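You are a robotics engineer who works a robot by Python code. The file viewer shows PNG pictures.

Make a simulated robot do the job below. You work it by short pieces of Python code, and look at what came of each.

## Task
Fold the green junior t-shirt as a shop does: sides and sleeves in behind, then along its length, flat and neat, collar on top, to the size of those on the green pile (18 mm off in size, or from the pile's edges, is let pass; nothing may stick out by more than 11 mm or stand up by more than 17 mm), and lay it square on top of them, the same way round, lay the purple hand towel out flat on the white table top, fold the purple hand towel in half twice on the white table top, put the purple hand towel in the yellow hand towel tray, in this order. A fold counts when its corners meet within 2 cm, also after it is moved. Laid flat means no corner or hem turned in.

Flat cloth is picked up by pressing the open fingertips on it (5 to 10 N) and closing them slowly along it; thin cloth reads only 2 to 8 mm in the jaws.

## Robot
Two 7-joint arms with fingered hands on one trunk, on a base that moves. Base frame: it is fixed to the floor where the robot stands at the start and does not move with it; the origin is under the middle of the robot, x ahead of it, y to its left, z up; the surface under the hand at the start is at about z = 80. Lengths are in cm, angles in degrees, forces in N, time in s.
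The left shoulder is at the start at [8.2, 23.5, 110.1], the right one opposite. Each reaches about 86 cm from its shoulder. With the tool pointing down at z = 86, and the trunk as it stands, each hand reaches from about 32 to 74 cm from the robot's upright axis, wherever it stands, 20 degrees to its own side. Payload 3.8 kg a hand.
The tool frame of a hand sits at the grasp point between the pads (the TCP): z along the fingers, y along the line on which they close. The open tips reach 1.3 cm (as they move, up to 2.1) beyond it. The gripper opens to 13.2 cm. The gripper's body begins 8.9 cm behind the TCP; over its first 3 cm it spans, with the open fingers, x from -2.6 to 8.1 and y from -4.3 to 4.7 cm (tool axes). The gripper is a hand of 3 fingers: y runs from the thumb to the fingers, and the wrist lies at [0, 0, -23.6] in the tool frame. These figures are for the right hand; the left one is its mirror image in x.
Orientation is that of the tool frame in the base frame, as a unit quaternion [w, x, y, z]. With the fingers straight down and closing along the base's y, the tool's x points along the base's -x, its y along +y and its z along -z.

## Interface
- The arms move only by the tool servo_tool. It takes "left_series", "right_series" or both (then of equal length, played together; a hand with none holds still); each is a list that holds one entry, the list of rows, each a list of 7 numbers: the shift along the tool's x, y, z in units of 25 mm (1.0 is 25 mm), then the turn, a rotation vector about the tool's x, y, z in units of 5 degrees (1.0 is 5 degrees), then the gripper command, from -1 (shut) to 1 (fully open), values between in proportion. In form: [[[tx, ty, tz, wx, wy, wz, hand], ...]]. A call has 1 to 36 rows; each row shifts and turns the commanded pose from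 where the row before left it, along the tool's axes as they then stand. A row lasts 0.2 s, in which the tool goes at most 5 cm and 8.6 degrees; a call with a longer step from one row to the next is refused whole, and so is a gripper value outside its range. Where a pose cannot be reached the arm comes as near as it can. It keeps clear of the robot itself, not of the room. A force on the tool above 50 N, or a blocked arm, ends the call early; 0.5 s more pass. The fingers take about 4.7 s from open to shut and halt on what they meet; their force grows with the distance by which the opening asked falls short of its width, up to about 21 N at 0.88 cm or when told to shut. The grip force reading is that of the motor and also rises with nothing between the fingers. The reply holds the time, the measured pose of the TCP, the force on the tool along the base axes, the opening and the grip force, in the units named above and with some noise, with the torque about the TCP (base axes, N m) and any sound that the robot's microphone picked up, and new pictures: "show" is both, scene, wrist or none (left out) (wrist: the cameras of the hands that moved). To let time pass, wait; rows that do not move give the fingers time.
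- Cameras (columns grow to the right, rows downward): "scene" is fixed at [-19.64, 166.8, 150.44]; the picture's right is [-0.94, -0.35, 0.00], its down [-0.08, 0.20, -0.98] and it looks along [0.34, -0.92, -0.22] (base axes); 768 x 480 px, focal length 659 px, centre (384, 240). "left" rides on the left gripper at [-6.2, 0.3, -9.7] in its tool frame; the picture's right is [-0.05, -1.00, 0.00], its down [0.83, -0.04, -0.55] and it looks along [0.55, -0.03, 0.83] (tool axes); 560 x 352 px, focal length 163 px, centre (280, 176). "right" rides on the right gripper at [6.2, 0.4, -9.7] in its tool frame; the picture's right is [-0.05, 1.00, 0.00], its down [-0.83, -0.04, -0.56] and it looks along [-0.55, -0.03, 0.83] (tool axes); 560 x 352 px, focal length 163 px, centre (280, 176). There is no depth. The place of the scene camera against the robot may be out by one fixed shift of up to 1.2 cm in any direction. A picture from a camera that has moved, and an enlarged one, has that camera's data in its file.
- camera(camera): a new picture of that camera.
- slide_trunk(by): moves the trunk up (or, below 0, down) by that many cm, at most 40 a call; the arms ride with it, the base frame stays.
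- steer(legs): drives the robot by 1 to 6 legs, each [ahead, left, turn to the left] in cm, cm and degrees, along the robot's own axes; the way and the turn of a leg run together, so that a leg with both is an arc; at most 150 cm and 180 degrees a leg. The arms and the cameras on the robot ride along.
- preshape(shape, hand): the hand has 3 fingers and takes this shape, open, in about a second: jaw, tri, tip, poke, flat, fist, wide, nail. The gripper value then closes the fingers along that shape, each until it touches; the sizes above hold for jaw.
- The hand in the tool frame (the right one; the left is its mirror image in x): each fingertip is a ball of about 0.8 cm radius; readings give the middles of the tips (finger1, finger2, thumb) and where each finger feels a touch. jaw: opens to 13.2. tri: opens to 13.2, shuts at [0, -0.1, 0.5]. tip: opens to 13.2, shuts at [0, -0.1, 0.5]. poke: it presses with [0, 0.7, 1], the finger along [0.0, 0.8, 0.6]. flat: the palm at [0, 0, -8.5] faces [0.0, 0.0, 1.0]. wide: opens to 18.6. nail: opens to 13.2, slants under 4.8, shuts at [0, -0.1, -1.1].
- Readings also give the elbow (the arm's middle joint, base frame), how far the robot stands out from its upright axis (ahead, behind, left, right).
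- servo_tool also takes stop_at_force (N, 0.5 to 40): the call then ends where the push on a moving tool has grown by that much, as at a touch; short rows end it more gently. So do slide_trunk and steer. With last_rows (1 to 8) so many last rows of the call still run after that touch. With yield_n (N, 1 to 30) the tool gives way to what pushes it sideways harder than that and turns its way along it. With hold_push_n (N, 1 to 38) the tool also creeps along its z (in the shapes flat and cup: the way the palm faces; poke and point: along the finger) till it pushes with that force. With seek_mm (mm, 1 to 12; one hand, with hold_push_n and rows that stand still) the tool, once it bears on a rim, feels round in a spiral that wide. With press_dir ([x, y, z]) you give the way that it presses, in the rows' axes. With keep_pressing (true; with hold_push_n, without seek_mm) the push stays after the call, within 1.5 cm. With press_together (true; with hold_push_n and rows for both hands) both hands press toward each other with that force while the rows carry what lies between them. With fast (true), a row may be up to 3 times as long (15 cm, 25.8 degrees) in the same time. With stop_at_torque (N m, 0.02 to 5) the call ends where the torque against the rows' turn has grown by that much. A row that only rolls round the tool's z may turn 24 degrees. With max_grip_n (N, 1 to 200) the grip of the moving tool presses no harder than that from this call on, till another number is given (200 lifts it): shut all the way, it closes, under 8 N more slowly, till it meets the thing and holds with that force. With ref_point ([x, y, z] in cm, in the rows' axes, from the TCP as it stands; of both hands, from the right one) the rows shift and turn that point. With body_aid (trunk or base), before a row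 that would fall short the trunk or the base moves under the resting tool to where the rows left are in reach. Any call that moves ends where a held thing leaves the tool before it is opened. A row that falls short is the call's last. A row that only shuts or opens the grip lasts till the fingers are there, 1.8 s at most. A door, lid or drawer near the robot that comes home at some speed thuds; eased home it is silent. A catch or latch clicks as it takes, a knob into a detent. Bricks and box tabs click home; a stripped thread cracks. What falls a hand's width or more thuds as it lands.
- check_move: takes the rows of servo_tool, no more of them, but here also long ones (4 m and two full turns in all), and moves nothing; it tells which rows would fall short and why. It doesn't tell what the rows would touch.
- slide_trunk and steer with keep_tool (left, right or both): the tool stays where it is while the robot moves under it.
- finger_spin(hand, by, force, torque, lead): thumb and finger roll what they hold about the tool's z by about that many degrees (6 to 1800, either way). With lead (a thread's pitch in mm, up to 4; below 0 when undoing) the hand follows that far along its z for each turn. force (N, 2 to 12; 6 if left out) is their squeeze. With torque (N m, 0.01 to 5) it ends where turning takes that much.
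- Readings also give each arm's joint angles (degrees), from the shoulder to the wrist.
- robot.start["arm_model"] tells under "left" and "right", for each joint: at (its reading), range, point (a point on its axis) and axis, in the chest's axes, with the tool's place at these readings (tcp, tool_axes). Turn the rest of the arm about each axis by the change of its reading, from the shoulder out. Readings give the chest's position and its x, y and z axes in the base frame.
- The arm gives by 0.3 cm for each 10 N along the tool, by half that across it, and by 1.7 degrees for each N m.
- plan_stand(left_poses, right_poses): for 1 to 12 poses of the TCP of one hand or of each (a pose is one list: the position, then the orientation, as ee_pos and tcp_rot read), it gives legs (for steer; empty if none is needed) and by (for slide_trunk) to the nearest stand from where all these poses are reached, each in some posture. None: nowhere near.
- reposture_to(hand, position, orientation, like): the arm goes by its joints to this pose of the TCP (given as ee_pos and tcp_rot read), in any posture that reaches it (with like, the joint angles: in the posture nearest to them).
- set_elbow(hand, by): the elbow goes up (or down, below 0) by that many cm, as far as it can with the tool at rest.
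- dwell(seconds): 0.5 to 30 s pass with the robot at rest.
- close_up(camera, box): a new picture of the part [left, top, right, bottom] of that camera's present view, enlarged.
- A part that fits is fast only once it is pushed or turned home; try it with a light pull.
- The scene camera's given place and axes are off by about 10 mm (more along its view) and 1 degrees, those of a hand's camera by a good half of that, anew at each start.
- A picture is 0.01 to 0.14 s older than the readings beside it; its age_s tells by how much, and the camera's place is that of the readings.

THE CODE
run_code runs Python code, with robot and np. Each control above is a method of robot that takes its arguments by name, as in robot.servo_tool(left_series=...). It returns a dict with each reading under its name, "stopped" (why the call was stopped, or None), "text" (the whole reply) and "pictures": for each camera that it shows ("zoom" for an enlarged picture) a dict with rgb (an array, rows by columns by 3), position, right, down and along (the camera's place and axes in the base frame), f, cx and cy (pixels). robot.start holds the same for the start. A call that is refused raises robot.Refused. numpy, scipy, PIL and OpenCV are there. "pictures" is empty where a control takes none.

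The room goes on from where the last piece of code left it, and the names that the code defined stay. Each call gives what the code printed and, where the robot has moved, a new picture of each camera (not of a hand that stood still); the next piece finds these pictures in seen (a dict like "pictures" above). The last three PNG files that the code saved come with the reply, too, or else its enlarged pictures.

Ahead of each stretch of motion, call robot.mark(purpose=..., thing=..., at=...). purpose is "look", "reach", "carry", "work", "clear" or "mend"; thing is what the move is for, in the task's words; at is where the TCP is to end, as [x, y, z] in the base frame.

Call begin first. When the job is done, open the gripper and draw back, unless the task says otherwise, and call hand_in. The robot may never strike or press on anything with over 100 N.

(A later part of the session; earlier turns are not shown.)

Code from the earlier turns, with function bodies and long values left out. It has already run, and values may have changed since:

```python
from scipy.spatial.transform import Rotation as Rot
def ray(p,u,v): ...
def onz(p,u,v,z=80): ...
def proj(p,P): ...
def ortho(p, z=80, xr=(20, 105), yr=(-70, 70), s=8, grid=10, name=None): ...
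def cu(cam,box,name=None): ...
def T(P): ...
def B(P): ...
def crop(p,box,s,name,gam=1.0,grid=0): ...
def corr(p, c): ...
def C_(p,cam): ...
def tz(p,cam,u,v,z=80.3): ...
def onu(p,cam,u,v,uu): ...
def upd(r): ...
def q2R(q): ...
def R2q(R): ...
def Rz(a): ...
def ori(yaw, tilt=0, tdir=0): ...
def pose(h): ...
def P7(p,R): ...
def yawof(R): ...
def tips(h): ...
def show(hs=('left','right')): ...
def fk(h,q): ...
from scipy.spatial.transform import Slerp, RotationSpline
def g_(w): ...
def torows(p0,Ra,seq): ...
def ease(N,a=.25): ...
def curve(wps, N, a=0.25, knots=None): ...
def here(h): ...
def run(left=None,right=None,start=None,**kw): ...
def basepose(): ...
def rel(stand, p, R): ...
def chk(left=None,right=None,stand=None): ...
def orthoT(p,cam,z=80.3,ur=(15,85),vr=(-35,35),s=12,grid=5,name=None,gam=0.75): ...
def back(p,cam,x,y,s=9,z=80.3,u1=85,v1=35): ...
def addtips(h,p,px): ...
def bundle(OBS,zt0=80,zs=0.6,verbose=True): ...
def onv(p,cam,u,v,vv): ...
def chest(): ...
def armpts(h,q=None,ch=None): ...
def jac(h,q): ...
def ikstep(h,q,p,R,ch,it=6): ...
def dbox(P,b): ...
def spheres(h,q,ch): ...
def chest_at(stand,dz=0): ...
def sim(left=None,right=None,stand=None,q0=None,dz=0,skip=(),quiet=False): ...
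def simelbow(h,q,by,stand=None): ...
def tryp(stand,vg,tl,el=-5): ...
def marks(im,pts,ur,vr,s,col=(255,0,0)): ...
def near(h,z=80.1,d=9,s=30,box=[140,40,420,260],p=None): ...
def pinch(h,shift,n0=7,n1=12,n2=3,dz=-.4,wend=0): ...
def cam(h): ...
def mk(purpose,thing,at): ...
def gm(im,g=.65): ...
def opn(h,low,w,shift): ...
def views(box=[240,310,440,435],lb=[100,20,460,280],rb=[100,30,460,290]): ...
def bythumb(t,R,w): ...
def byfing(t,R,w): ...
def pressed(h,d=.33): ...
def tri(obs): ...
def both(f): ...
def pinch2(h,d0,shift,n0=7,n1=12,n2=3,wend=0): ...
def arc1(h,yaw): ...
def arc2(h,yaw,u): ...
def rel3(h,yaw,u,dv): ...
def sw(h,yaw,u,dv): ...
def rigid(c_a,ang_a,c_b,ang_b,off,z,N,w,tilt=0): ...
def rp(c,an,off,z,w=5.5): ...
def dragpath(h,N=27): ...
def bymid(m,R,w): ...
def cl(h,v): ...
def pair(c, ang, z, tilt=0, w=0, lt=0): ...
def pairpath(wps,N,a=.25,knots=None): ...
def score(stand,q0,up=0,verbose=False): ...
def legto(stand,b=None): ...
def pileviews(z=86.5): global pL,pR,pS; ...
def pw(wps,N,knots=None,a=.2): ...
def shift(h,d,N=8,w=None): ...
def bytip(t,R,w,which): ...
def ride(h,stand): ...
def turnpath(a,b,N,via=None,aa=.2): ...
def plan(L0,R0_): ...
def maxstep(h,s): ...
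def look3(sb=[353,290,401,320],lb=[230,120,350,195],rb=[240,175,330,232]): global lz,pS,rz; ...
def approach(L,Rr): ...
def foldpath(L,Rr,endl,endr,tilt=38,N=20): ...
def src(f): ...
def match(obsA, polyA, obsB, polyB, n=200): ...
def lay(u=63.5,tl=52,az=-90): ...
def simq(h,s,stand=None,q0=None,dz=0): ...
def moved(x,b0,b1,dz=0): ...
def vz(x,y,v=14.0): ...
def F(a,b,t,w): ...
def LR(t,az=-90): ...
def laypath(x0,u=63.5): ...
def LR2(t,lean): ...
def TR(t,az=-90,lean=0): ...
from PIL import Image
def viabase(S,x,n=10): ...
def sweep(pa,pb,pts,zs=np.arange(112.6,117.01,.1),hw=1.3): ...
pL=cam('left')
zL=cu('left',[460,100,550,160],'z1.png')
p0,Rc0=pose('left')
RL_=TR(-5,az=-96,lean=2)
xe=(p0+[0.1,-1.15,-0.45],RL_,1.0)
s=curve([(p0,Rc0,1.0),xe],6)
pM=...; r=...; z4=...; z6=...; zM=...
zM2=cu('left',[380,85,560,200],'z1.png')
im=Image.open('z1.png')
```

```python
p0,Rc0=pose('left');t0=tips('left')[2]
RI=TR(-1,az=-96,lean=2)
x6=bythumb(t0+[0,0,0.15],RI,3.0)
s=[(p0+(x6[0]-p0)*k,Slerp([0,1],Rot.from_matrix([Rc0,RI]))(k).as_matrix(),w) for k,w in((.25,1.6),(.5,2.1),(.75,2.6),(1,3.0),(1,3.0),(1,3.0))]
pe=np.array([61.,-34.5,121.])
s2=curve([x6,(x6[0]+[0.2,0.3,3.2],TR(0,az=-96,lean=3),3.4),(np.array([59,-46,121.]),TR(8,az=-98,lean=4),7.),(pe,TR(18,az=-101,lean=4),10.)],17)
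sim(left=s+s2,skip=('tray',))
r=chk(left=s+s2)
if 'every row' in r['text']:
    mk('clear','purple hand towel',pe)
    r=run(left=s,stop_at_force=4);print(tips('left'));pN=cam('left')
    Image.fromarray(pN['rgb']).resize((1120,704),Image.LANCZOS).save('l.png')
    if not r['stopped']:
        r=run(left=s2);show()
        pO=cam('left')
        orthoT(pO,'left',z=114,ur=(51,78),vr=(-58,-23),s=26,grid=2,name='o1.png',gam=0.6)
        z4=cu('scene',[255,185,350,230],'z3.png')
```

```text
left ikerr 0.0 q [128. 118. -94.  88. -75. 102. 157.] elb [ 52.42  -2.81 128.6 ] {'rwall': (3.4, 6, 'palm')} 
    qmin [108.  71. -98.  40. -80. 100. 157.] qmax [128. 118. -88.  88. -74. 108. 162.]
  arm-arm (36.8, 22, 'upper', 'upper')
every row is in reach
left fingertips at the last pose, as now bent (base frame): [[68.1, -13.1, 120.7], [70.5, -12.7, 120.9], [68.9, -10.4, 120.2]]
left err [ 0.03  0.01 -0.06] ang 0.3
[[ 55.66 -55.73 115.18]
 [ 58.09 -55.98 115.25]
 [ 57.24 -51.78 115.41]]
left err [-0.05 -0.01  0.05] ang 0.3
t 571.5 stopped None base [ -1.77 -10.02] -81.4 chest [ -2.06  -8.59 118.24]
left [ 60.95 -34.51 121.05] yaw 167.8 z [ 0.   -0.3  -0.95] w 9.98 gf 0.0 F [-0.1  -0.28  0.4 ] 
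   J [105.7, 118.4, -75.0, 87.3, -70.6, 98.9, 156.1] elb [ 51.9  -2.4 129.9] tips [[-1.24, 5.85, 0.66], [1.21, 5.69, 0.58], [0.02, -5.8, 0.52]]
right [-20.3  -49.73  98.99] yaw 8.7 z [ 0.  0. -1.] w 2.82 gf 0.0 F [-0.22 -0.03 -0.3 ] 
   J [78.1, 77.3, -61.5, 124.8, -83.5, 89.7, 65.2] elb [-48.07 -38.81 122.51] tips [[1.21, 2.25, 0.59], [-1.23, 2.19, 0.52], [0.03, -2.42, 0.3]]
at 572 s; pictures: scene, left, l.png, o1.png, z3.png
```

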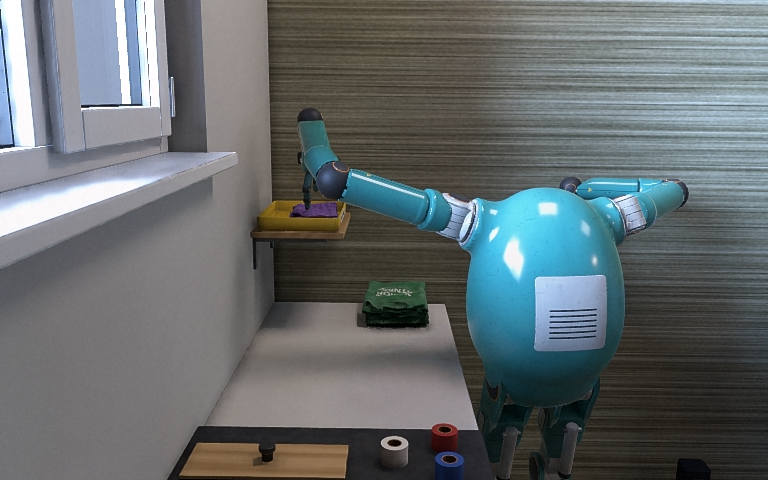

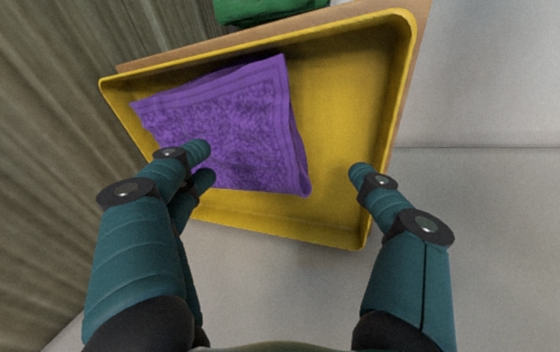

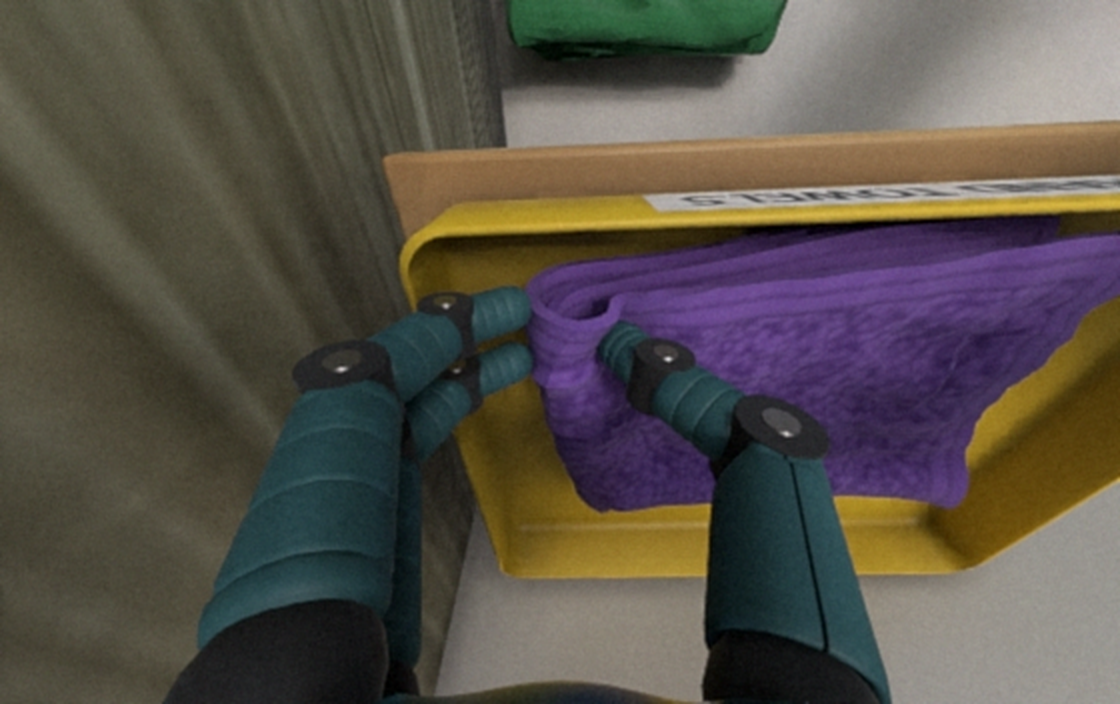

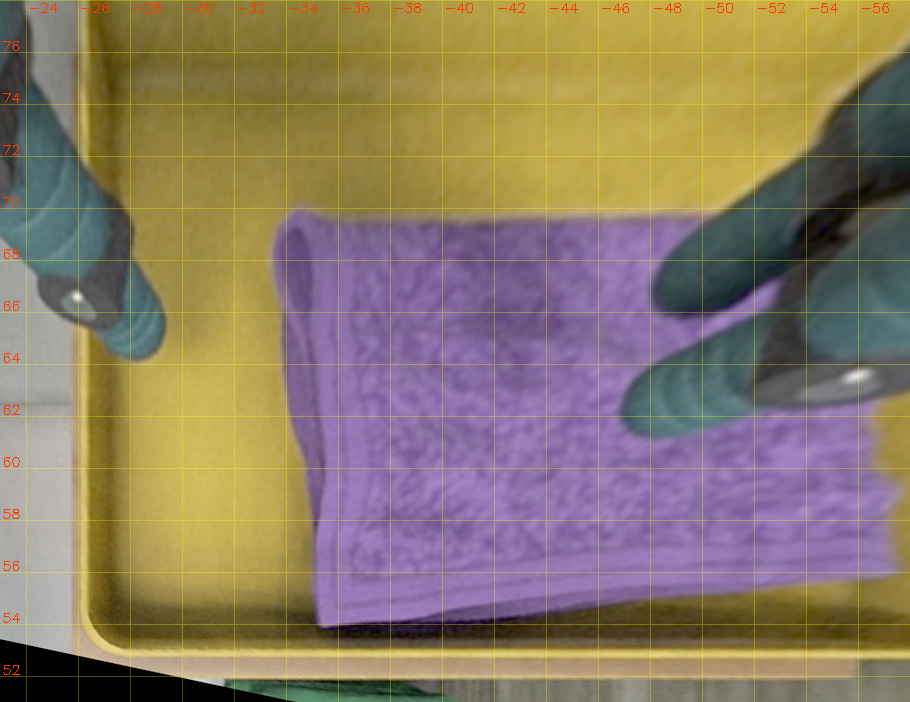

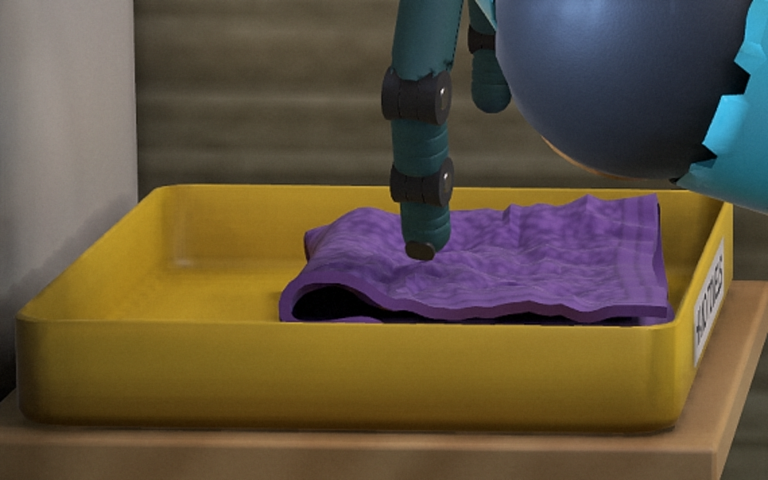

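```python
def bright(n,g=.55):
    im=Image.open(n);im.point(lambda x:int(255*(x/255)**g)).resize((im.width*2,im.height*2),Image.LANCZOS).save(n)
zO=cu('left',[240,40,320,95],'z1.png');bright('z1.png')
zO2=cu('left',[240,100,350,205],'z2.png');bright('z2.png')
zO3=cu('left',[105,70,215,160],'z3.png');bright('z3.png')
```

```text
at 572 s; pictures: z1.png, z2.png, z3.png
```

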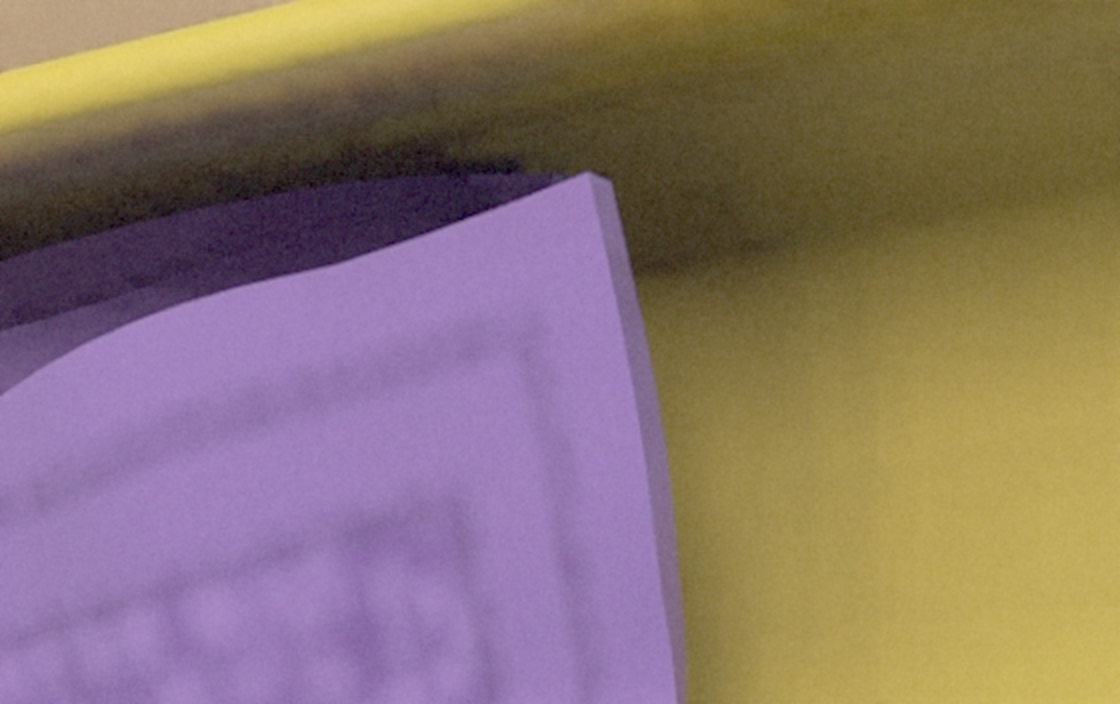

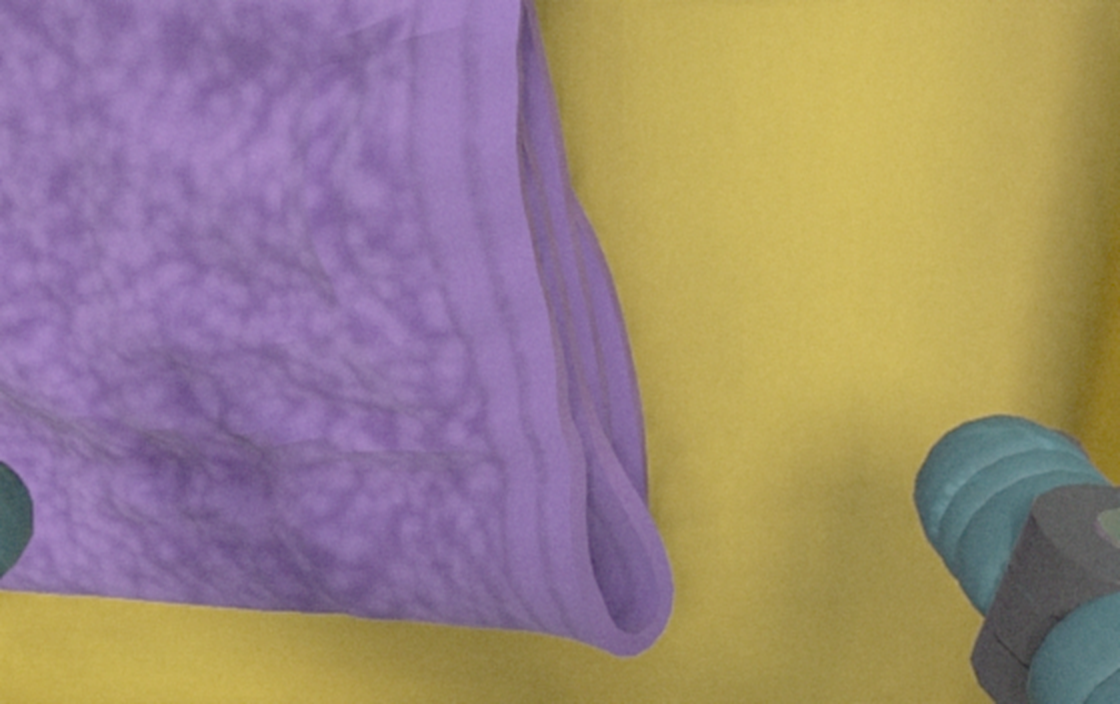

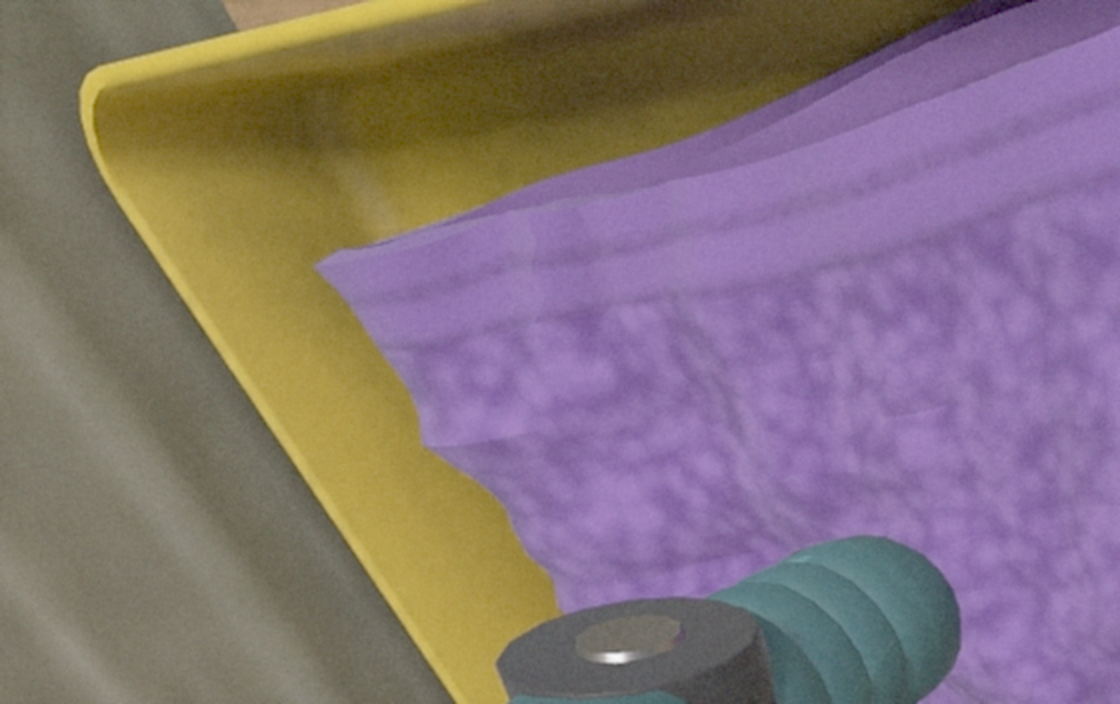

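```python
p0,Rc0=pose('left')
best=None
for az in (-105,-110,-116):
    pe=np.array([60.5,-16.5,116.5])
    s=curve([(p0,Rc0,10.),(np.array([61,-24,120.8]),TR(20,az=(az-101)/2,lean=2),10.),(pe,TR(22,az=az,lean=0),10.)],13)
    r=chk(left=s)
    if 'every row' in r['text']: best=s;break
if best:
    sim(left=s)
    mk('clear','purple hand towel',pe)
    r=run(left=s);show()
    pP=cam('left')
    q=proj(C_(pP,'left'),B(np.array([54.5,-35.8,114])))[0];print(q)
    x,y=q
    zP=cu('left',[int(x-30),int(y-17),int(x+30),int(y+21)],'z1.png');bright('z1.png')
    q2=proj(C_(pP,'left'),B(np.array([61,-35,114])))[0];x,y=q2
    zP2=cu('left',[int(x-70),int(y-45),int(x+70),int(y+45)],'z2.png');bright('z2.png')
```

```text
every row is in reach
left fingertips at the last pose, as now bent (base frame): [[61.8, -0.5, 118.1], [64.2, -0.3, 118.1], [62.1, 10.4, 113.7]]
left ikerr 0.7 q [115. 147. -83.  99. -66. 105. 138.] elb [ 46.61  11.32 123.37] {} 
    qmin [106. 119. -83.  88. -70.  99. 138.] qmax [115. 147. -75.  99. -65. 105. 156.]
  arm-arm (36.9, 12, 'upper', 'upper')
left err [ 0.03 -0.26  0.25] ang 0.4
t 574.7 stopped None base [ -1.77 -10.02] -81.4 chest [ -2.08  -8.52 118.3 ]
left [ 60.53 -16.76 116.75] yaw 165.2 z [-0.09 -0.36 -0.93] w 10.0 gf 0.1 F [ 0.03 -0.22  0.4 ] 
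   J [133.5, 146.7, -87.4, 99.1, -74.5, 115.2, 142.9] elb [ 48.43   9.07 118.79] tips [[-1.24, 5.85, 0.66], [1.21, 5.69, 0.58], [0.02, -5.8, 0.52]]
right [-20.31 -49.72  99.  ] yaw 8.7 z [ 0.  0. -1.] w 2.82 gf 0.0 F [-0.15  0.16  0.  ] 
   J [77.9, 77.2, -61.6, 124.6, -83.6, 89.6, 65.1] elb [-48.03 -38.71 122.49] tips [[1.21, 2.25, 0.59], [-1.23, 2.19, 0.52], [0.03, -2.42, 0.3]]
[131.53 110.63]
at 575 s; pictures: scene, left, z1.png, z2.png
```

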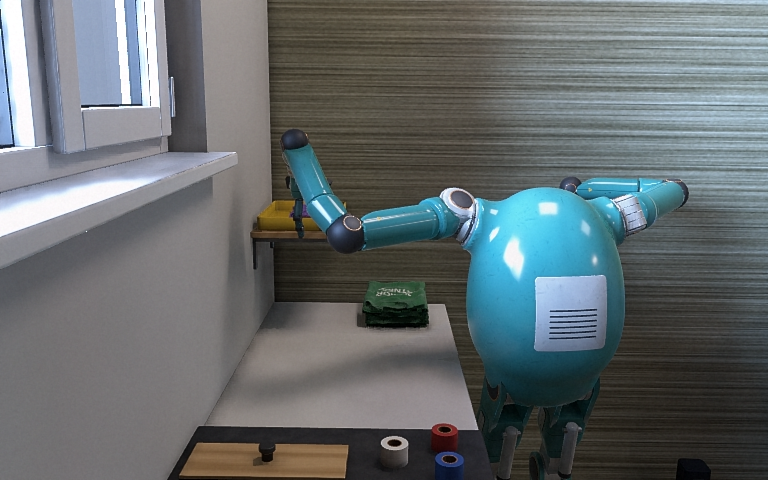

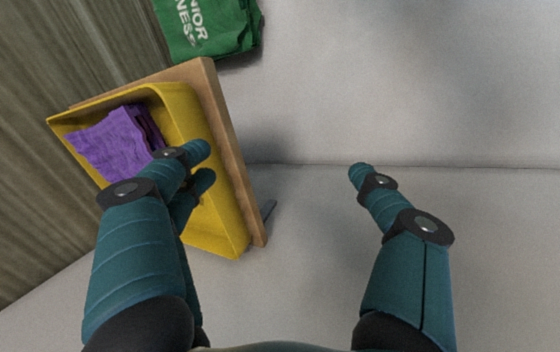

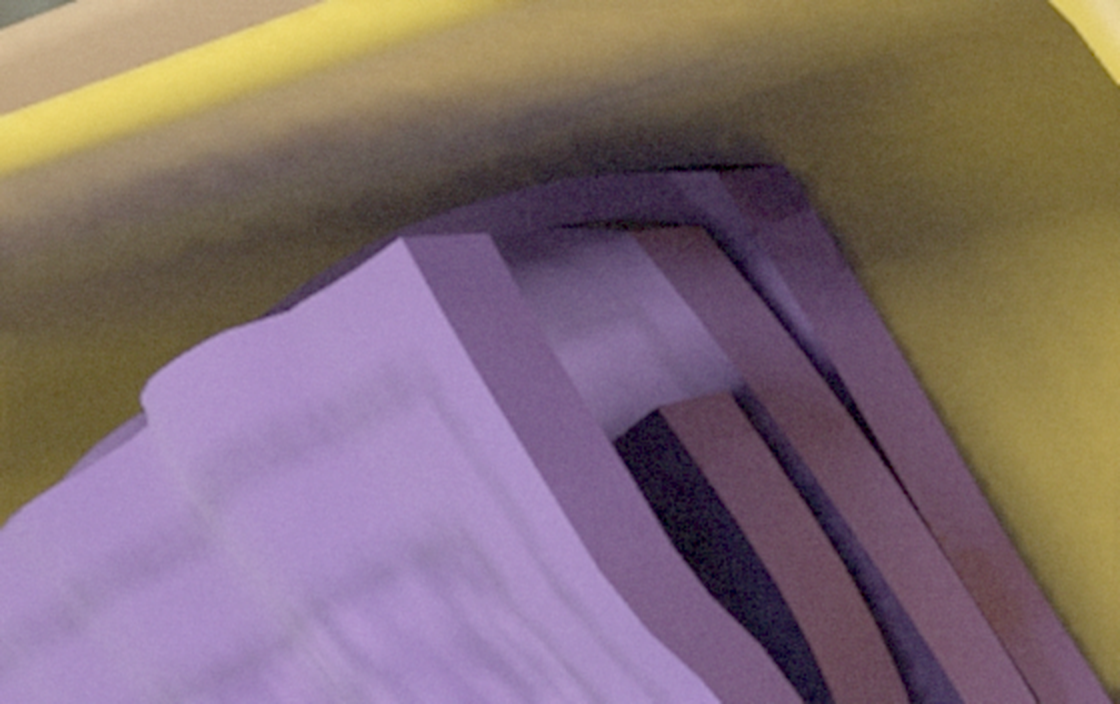

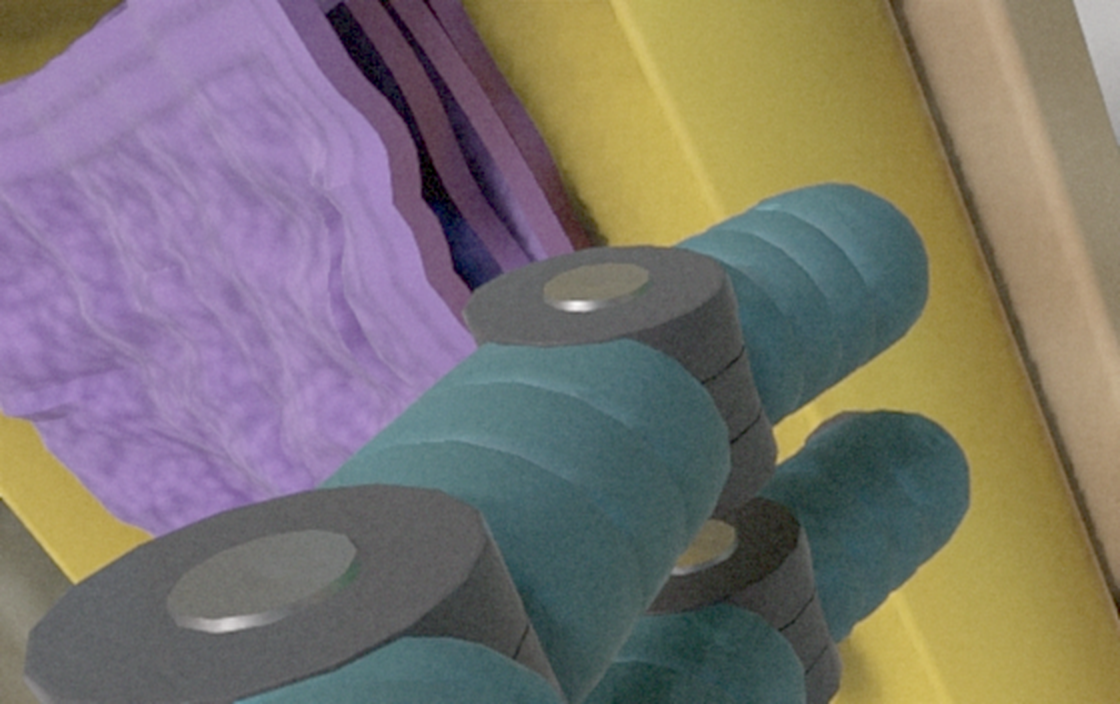

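```python
NR,e=tri([('left',zO,589/2,173/2),('left',zP,403/2,237/2)]);print('NR',NR,e)
print('NR bottom',tri([('left',zO,612/2,182/2),('left',zP,488/2,234/2)]))
for dz in (-.25,0,.25):
    C={'NL':tz(zP,'left',718/2,175/2,112.99+dz),'FL':tz(zP,'left',635/2,235/2,113.6+dz),'FR':tz(zP,'left',660/2,407/2,114.2+dz),'NR':NR}
    print(dz,C)
    ks=list(C)
    print({a_+'-'+b_:(round(float(np.linalg.norm((C[a_]-C[b_])[:2])),2),round(float(np.linalg.norm((C[a_]-C[b_]))),2)) for i,a_ in enumerate(ks) for b_ in ks[i+1:]})
# where would the lower corners project in the view from above?
for k in C: print(k,proj(C_(zO,'left'),B(C[k]))[0]*2)
```

```text
NR [ 53.93 -35.1  114.91] [0.02, 0.02]
NR bottom (array([ 53.98, -35.08, 114.5 ]), [0.02, 0.02])
-0.25 {'NL': array([ 53.8 , -35.75, 112.74]), 'FL': array([ 54.05, -35.84, 113.35]), 'FR': array([ 55.04, -35.44, 113.95]), 'NR': array([ 53.93, -35.1 , 114.91])}
{'NL-FL': (0.27, 0.67), 'NL-FR': (1.28, 1.76), 'NL-NR': (0.67, 2.27), 'FL-FR': (1.06, 1.22), 'FL-NR': (0.75, 1.73), 'FR-NR': (1.15, 1.5)}
0 {'NL': array([ 53.82, -35.3 , 112.99]), 'FL': array([ 54.08, -35.36, 113.6 ]), 'FR': array([ 55.04, -34.95, 114.2 ]), 'NR': array([ 53.93, -35.1 , 114.91])}
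{'NL-FL': (0.26, 0.66), 'NL-FR': (1.27, 1.75), 'NL-NR': (0.23, 1.94), 'FL-FR': (1.05, 1.21), 'FL-NR': (0.3, 1.35), 'FR-NR': (1.12, 1.33)}
0.25 {'NL': array([ 53.85, -34.85, 113.24]), 'FL': array([ 54.1 , -34.88, 113.85]), 'FR': array([ 55.05, -34.46, 114.45]), 'NR': array([ 53.93, -35.1 , 114.91])}
{'NL-FL': (0.25, 0.66), 'NL-FR': (1.26, 1.75), 'NL-NR': (0.26, 1.69), 'FL-FR': (1.04, 1.2), 'FL-NR': (0.27, 1.1), 'FR-NR': (1.28, 1.36)}
NL [695.42 145.91]
FL [670.96 194.35]
FR [727.34 362.57]
NR [588.45 169.08]
at 575 s; pictures: none, as the robot has not moved
```

```python
print('FL',tri([('left',zM,264,17),('left',zP,635/2,235/2)]))
print('FL',tri([('left',zM2,765/2,110/2),('left',zP,635/2,235/2)]))
print('NR(M,P)',tri([('left',zM2,1081/2,135/2),('left',zP,403/2,237/2)]))
print('NR(M,O)',tri([('left',zM2,1081/2,135/2),('left',zO,589/2,173/2)]))
for dz in (0,-.15,-.3,-.45,-.6):
    C={'NL':tz(zP,'left',718/2,175/2,112.99+dz),'NLb':tz(zP,'left',785/2,167/2,112.6+dz),'FL':tz(zP,'left',635/2,235/2,113.6+dz),'FR':tz(zP,'left',660/2,407/2,114.2+dz)}
    print(dz,{k:(C[k].round(2).tolist(),(proj(C_(zO,'left'),B(C[k]))[0]*2).round(0).tolist()) for k in C})
zP3=cu('left',[122,98,158,120],'z1.png');bright('z1.png',.45)
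zP4=cu('left',[125,105,175,160],'z2.png');bright('z2.png',.45)
```

```text
FL (array([ 54.09, -35.75, 113.4 ]), [0.04, 0.04])
FL (array([ 54.09, -35.76, 113.4 ]), [0.05, 0.04])
NR(M,P) (array([ 54.01, -34.47, 115.22]), [0.08, 0.07])
NR(M,O) (array([ 53.98, -34.93, 115.47]), [0.0, 0.0])
0 {'NL': ([53.82, -35.3, 112.99], [640.0, 154.0]), 'NLb': ([53.83, -35.27, 112.6], [660.0, 156.0]), 'FL': ([54.08, -35.36, 113.6], [612.0, 203.0]), 'FR': ([55.04, -34.95, 114.2], [664.0, 371.0])}
-0.15 {'NL': ([53.81, -35.57, 112.84], [608.0, 159.0]), 'NLb': ([53.82, -35.53, 112.45], [630.0, 160.0]), 'FL': ([54.06, -35.65, 113.45], [577.0, 208.0]), 'FR': ([55.04, -35.24, 114.05], [628.0, 376.0])}
-0.3 {'NL': ([53.79, -35.84, 112.69], [577.0, 164.0]), 'NLb': ([53.8, -35.79, 112.3], [600.0, 165.0]), 'FL': ([54.05, -35.93, 113.3], [544.0, 213.0]), 'FR': ([55.04, -35.54, 113.9], [593.0, 381.0])}
-0.45 {'NL': ([53.77, -36.12, 112.54], [547.0, 169.0]), 'NLb': ([53.79, -36.06, 112.15], [571.0, 169.0]), 'FL': ([54.04, -36.22, 113.15], [512.0, 218.0]), 'FR': ([55.03, -35.84, 113.75], [559.0, 386.0])}
-0.6 {'NL': ([53.76, -36.39, 112.39], [517.0, 173.0]), 'NLb': ([53.77, -36.32, 112.0], [543.0, 174.0]), 'FL': ([54.02, -36.5, 113.0], [480.0, 223.0]), 'FR': ([55.03, -36.13, 113.6], [526.0, 390.0])}
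at 575 s; pictures: z1.png, z2.png
```

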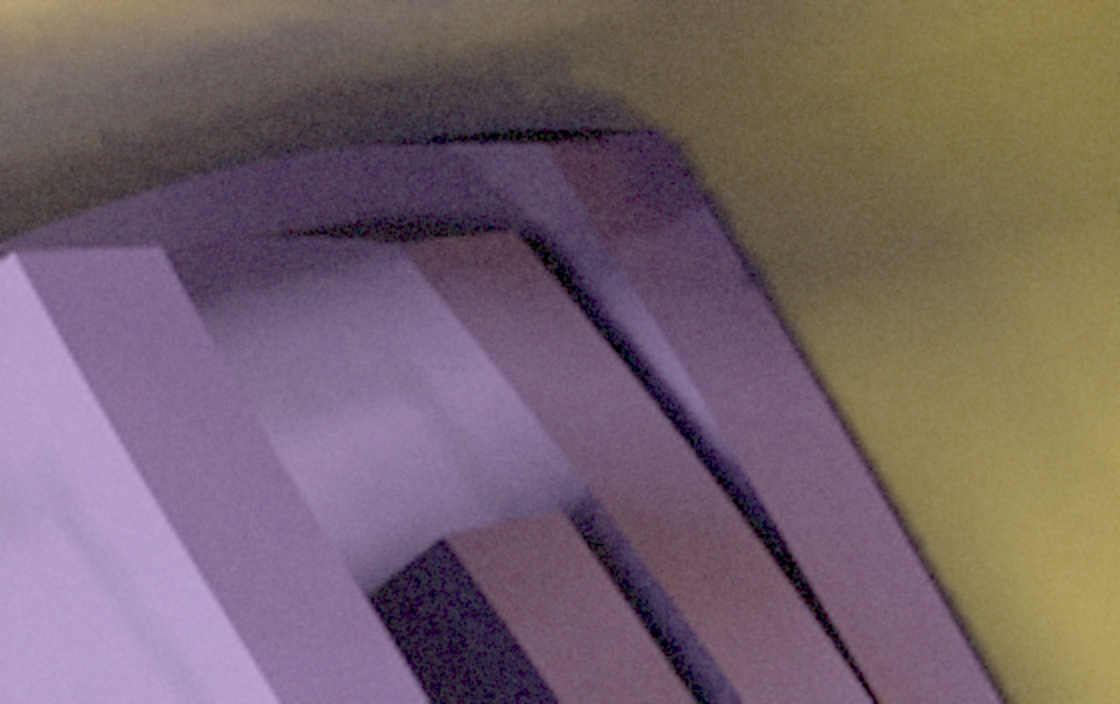

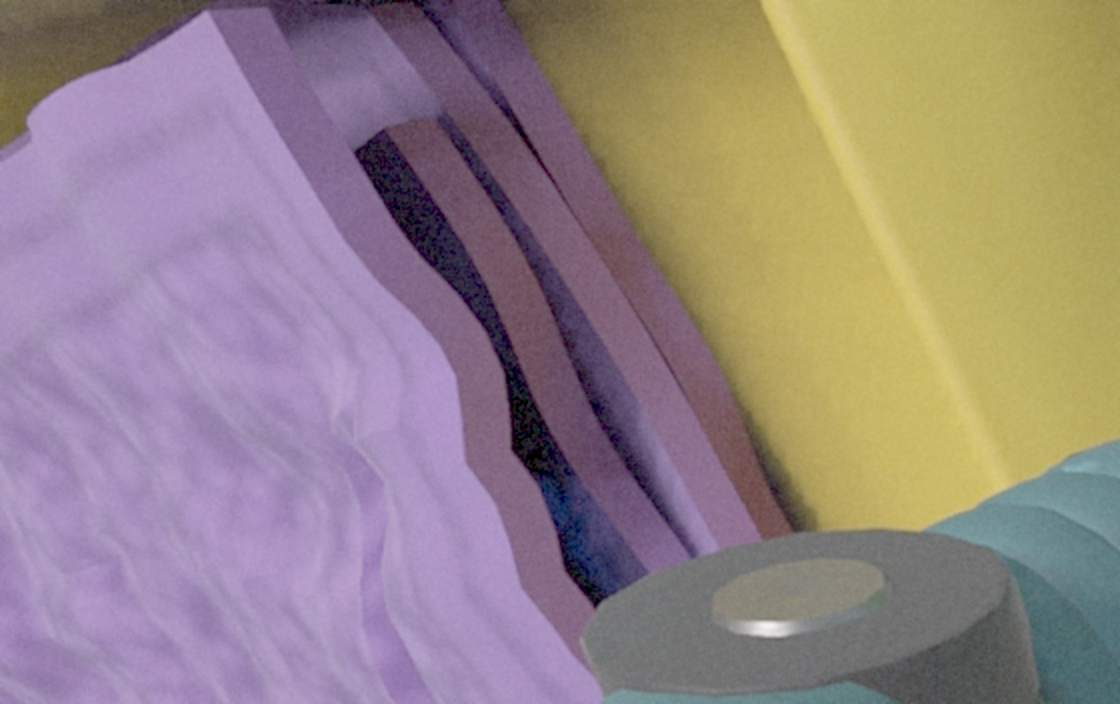

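```python
zs=cu('scene',[345,270,445,335],'z1.png');
im=Image.open('z1.png');im.point(lambda x:int(255*(x/255)**.7)).save('z1.png')
zr=cu('right',[215,245,335,325],'z2.png');bright('z2.png',.7)
zl=cu('left',[140,0,280,80],'z3.png')
p0,Rc0=pose('left')
for pe,az in(((50,-11,118),-125),((52,-8,118),-120),((48,-12,116),-130),((55,-8,120),-115)):
    s=curve([(p0,Rc0,10.),(np.array(pe,float),TR(22,az=az,lean=0),13.2)],10)
    r=robot.check_move(left_series=[torows(p0,Rc0,s)]);print(pe,r['text'][:150])
```

```text
(50, -11, 118) left hand would fall short: row 1, 2, 3, 4, 5, 6, 7, 8, 9 (row 1: joint 2, 6 at its end (1 is at the shoulder); short by 0.4 cm and 1.0 degrees; anoth
(52, -8, 118) left hand would fall short: row 1, 2, 3, 4, 5, 6, 7, 8, 9 (row 1: joint 2, 6 at its end (1 is at the shoulder); short by 0.4 cm and 0.0 degrees; anoth
(48, -12, 116) left hand would fall short: row 1, 2, 3, 4, 5, 6, 7, 8, 9 (row 1: joint 2, 6 at its end (1 is at the shoulder); short by 0.4 cm and 1.0 degrees; anoth
(55, -8, 120) left hand would fall short: row 1, 2, 3, 4, 5, 6, 7, 8, 9 (row 1: joint 2, 6 at its end (1 is at the shoulder); short by 0.3 cm and 0.0 degrees; anoth
at 575 s; pictures: scene, z1.png, z2.png, z3.png
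```

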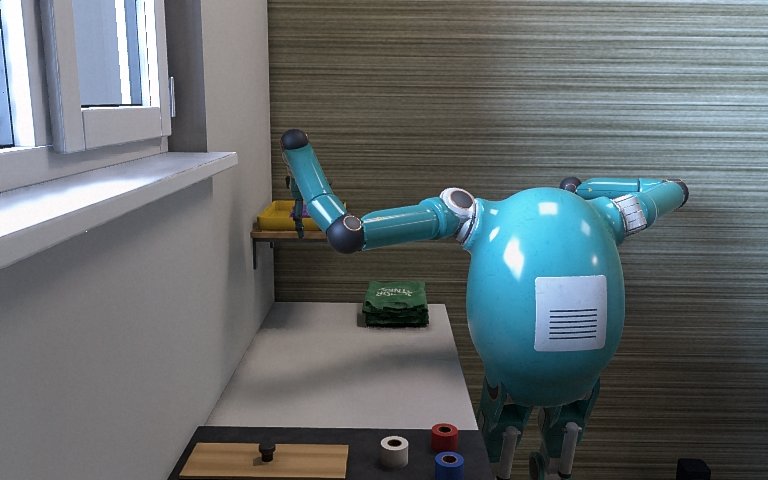

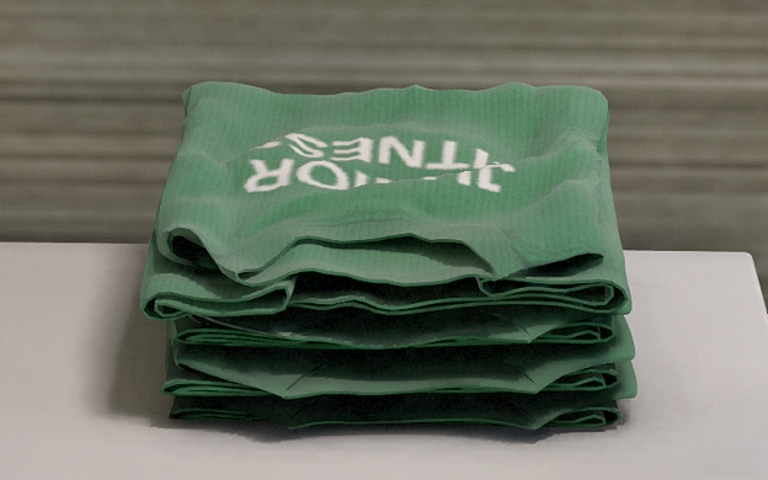

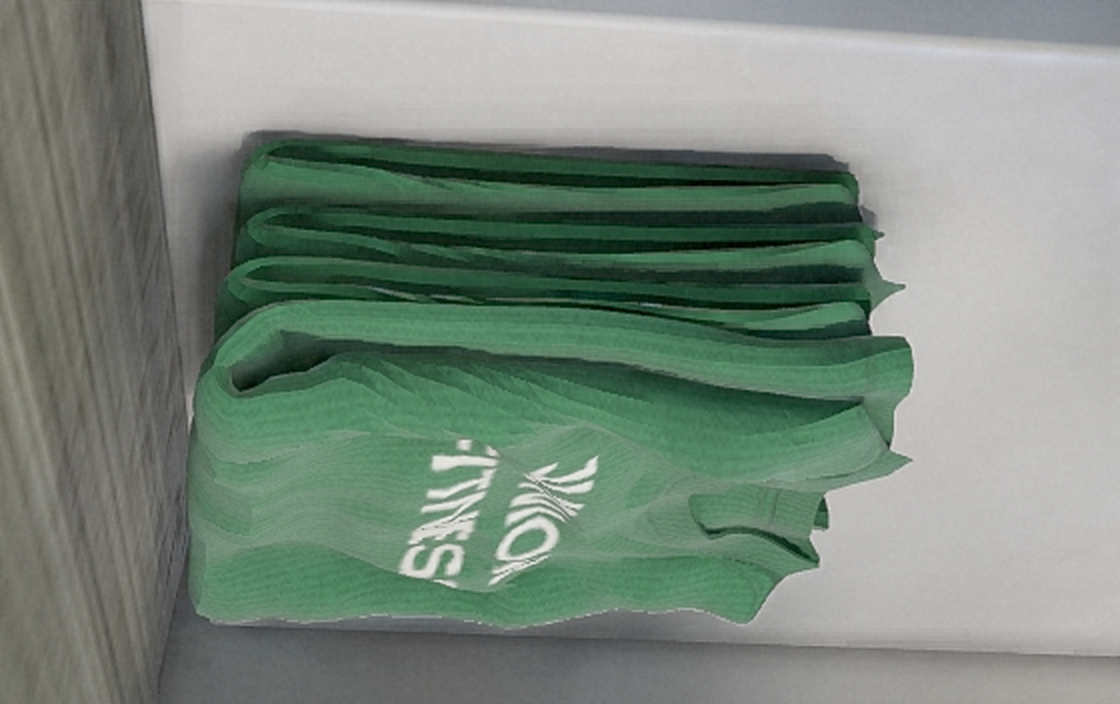

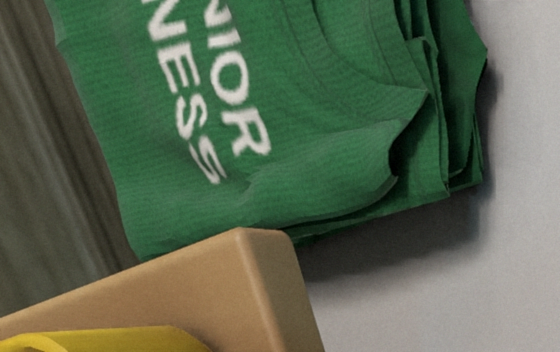

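```python
print('R',tri([('scene',zs,265,178),('left',zl,250,135)]))
print('S',tri([('scene',zs,312,145),('left',zl,202,160)]))
print('N',tri([('scene',zs,395,150),('left',zl,172,32)]))
print('O',tri([('scene',zs,312,177),('left',zl,237,88)]))
print('shoulder tube',tri([('scene',zs,176,229),('left',zl,392,170)]))
print('collar end',tri([('scene',zs,245,278),('left',zl,428,92)]))
for nm,x,y,v in(('collar top',340,236,-39.5),('right shoulder',570,181,-42),('fold L',215,82,-56),('fold mid',420,86,-56),('fold R',590,90,-56)):
    print(nm,onv(zs,'scene',x,y,v))
print('pile top front',onv(zs,'scene',400,312,-33.5),'table',onv(zs,'scene',400,432,-33.5))
```

```text
R (array([ 41.24, -45.07,  87.27]), [0.21, 0.31])
S (array([ 40.08, -50.34,  86.72]), [1.25, 1.78])
N (array([ 35.68, -48.25,  87.45]), [0.53, 0.83])
O (array([ 39.19, -44.89,  87.35]), [0.26, 0.39])
shoulder tube (array([ 45.04, -35.92,  87.79]), [0.31, 0.42])
collar end (array([ 42.13, -33.58,  86.37]), [0.4, 0.55])
collar top [ 37.73 -39.5   86.51]
right shoulder [ 27.69 -42.    88.33]
fold L [ 43.49 -56.    88.62]
fold mid [ 33.96 -56.    88.52]
fold R [ 26.05 -56.    88.42]
pile top front [ 35.21 -33.5   85.13] table [ 35.14 -33.5   79.79]
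at 575 s; pictures: none, as the robot has not moved
```

```python
pl,_=pose('left')
mk('clear','yellow hand towel tray',pl+[-1.2,7.9,0])
r=upd(robot.steer(legs=[[-8,0,0]]));print(r['stopped'])
r=upd(robot.servo_tool(left_series=[[[0,0,0,0,0,0,1]]*3],right_series=[[[0,0,0,0,0,0,1]]*3]));print(r['stopped'])
show()
pQ=cam('left')
x,y=proj(C_(pQ,'left'),B(np.array([60,-40,114])))[0]
zQ=cu('left',[max(0,int(x-60)),int(y-45),max(0,int(x-60))+130,int(y+45)],'z1.png');bright('z1.png')
z4=cu('scene',[245,180,445,340],'z3.png')
```

```text
None
None
t 578.1 stopped None base [-3.18 -2.42] -81.4 chest [ -3.29  -0.45 118.31]
left [ 59.29  -8.72 116.76] yaw 165.2 z [-0.09 -0.36 -0.93] w 13.18 gf 0.0 F [-0.07 -0.19  0.5 ] 
   J [133.4, 146.6, -87.3, 99.0, -74.4, 115.2, 142.9] elb [ 47.1   17.12 118.9 ] tips [[-1.18, 7.41, 0.62], [1.21, 7.38, 0.43], [-0.03, -7.5, 0.45]]
right [-21.53 -41.67  99.  ] yaw 8.7 z [ 0.  0. -1.] w 13.2 gf 0.0 F [0.03 0.09 0.3 ] 
   J [77.9, 77.2, -61.6, 124.7, -83.6, 89.7, 65.1] elb [-49.26 -30.61 122.49] tips [[1.2, 7.38, 0.5], [-1.19, 7.43, 0.57], [-0.03, -7.61, 0.38]]
at 578 s; pictures: scene, right, left, z1.png, z3.png
```

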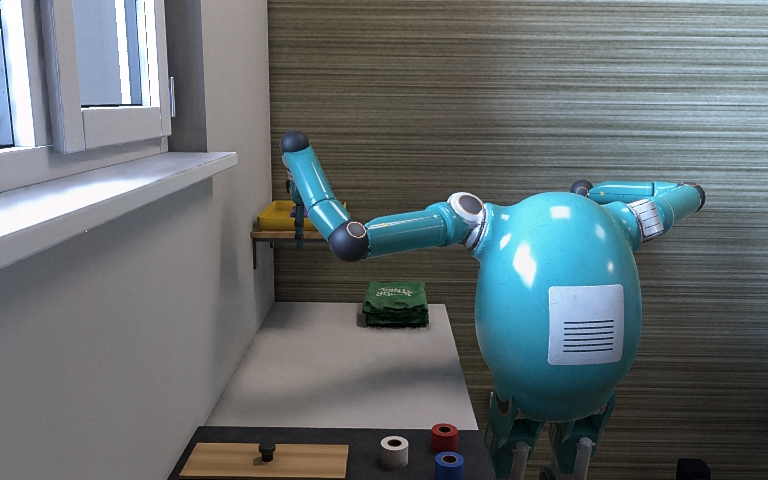

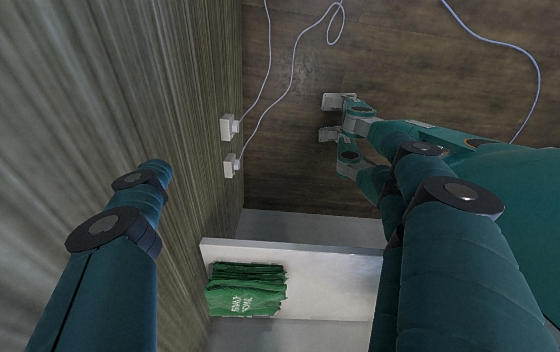

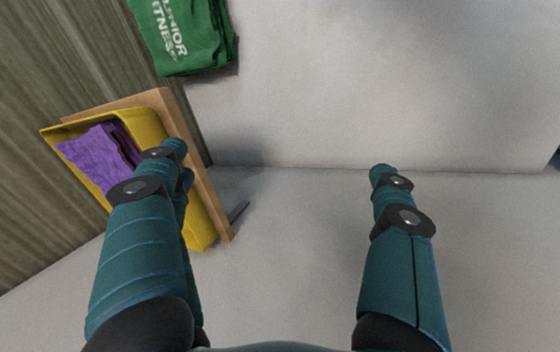

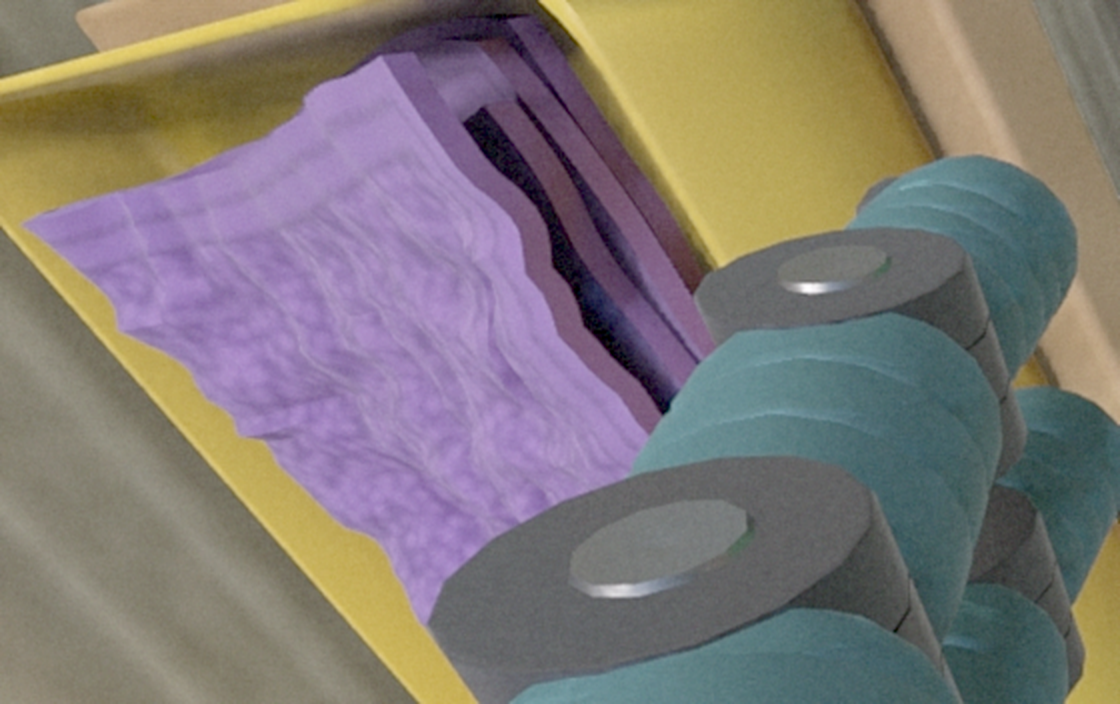

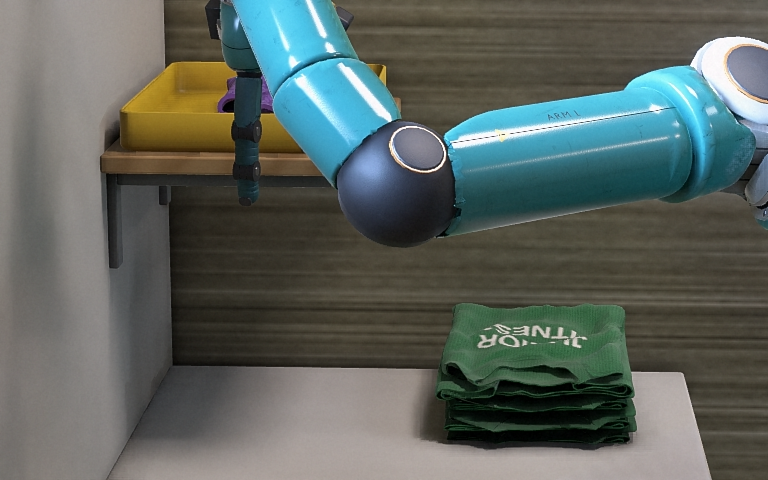

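Request:
hand_in()

```text
Handed in.
```

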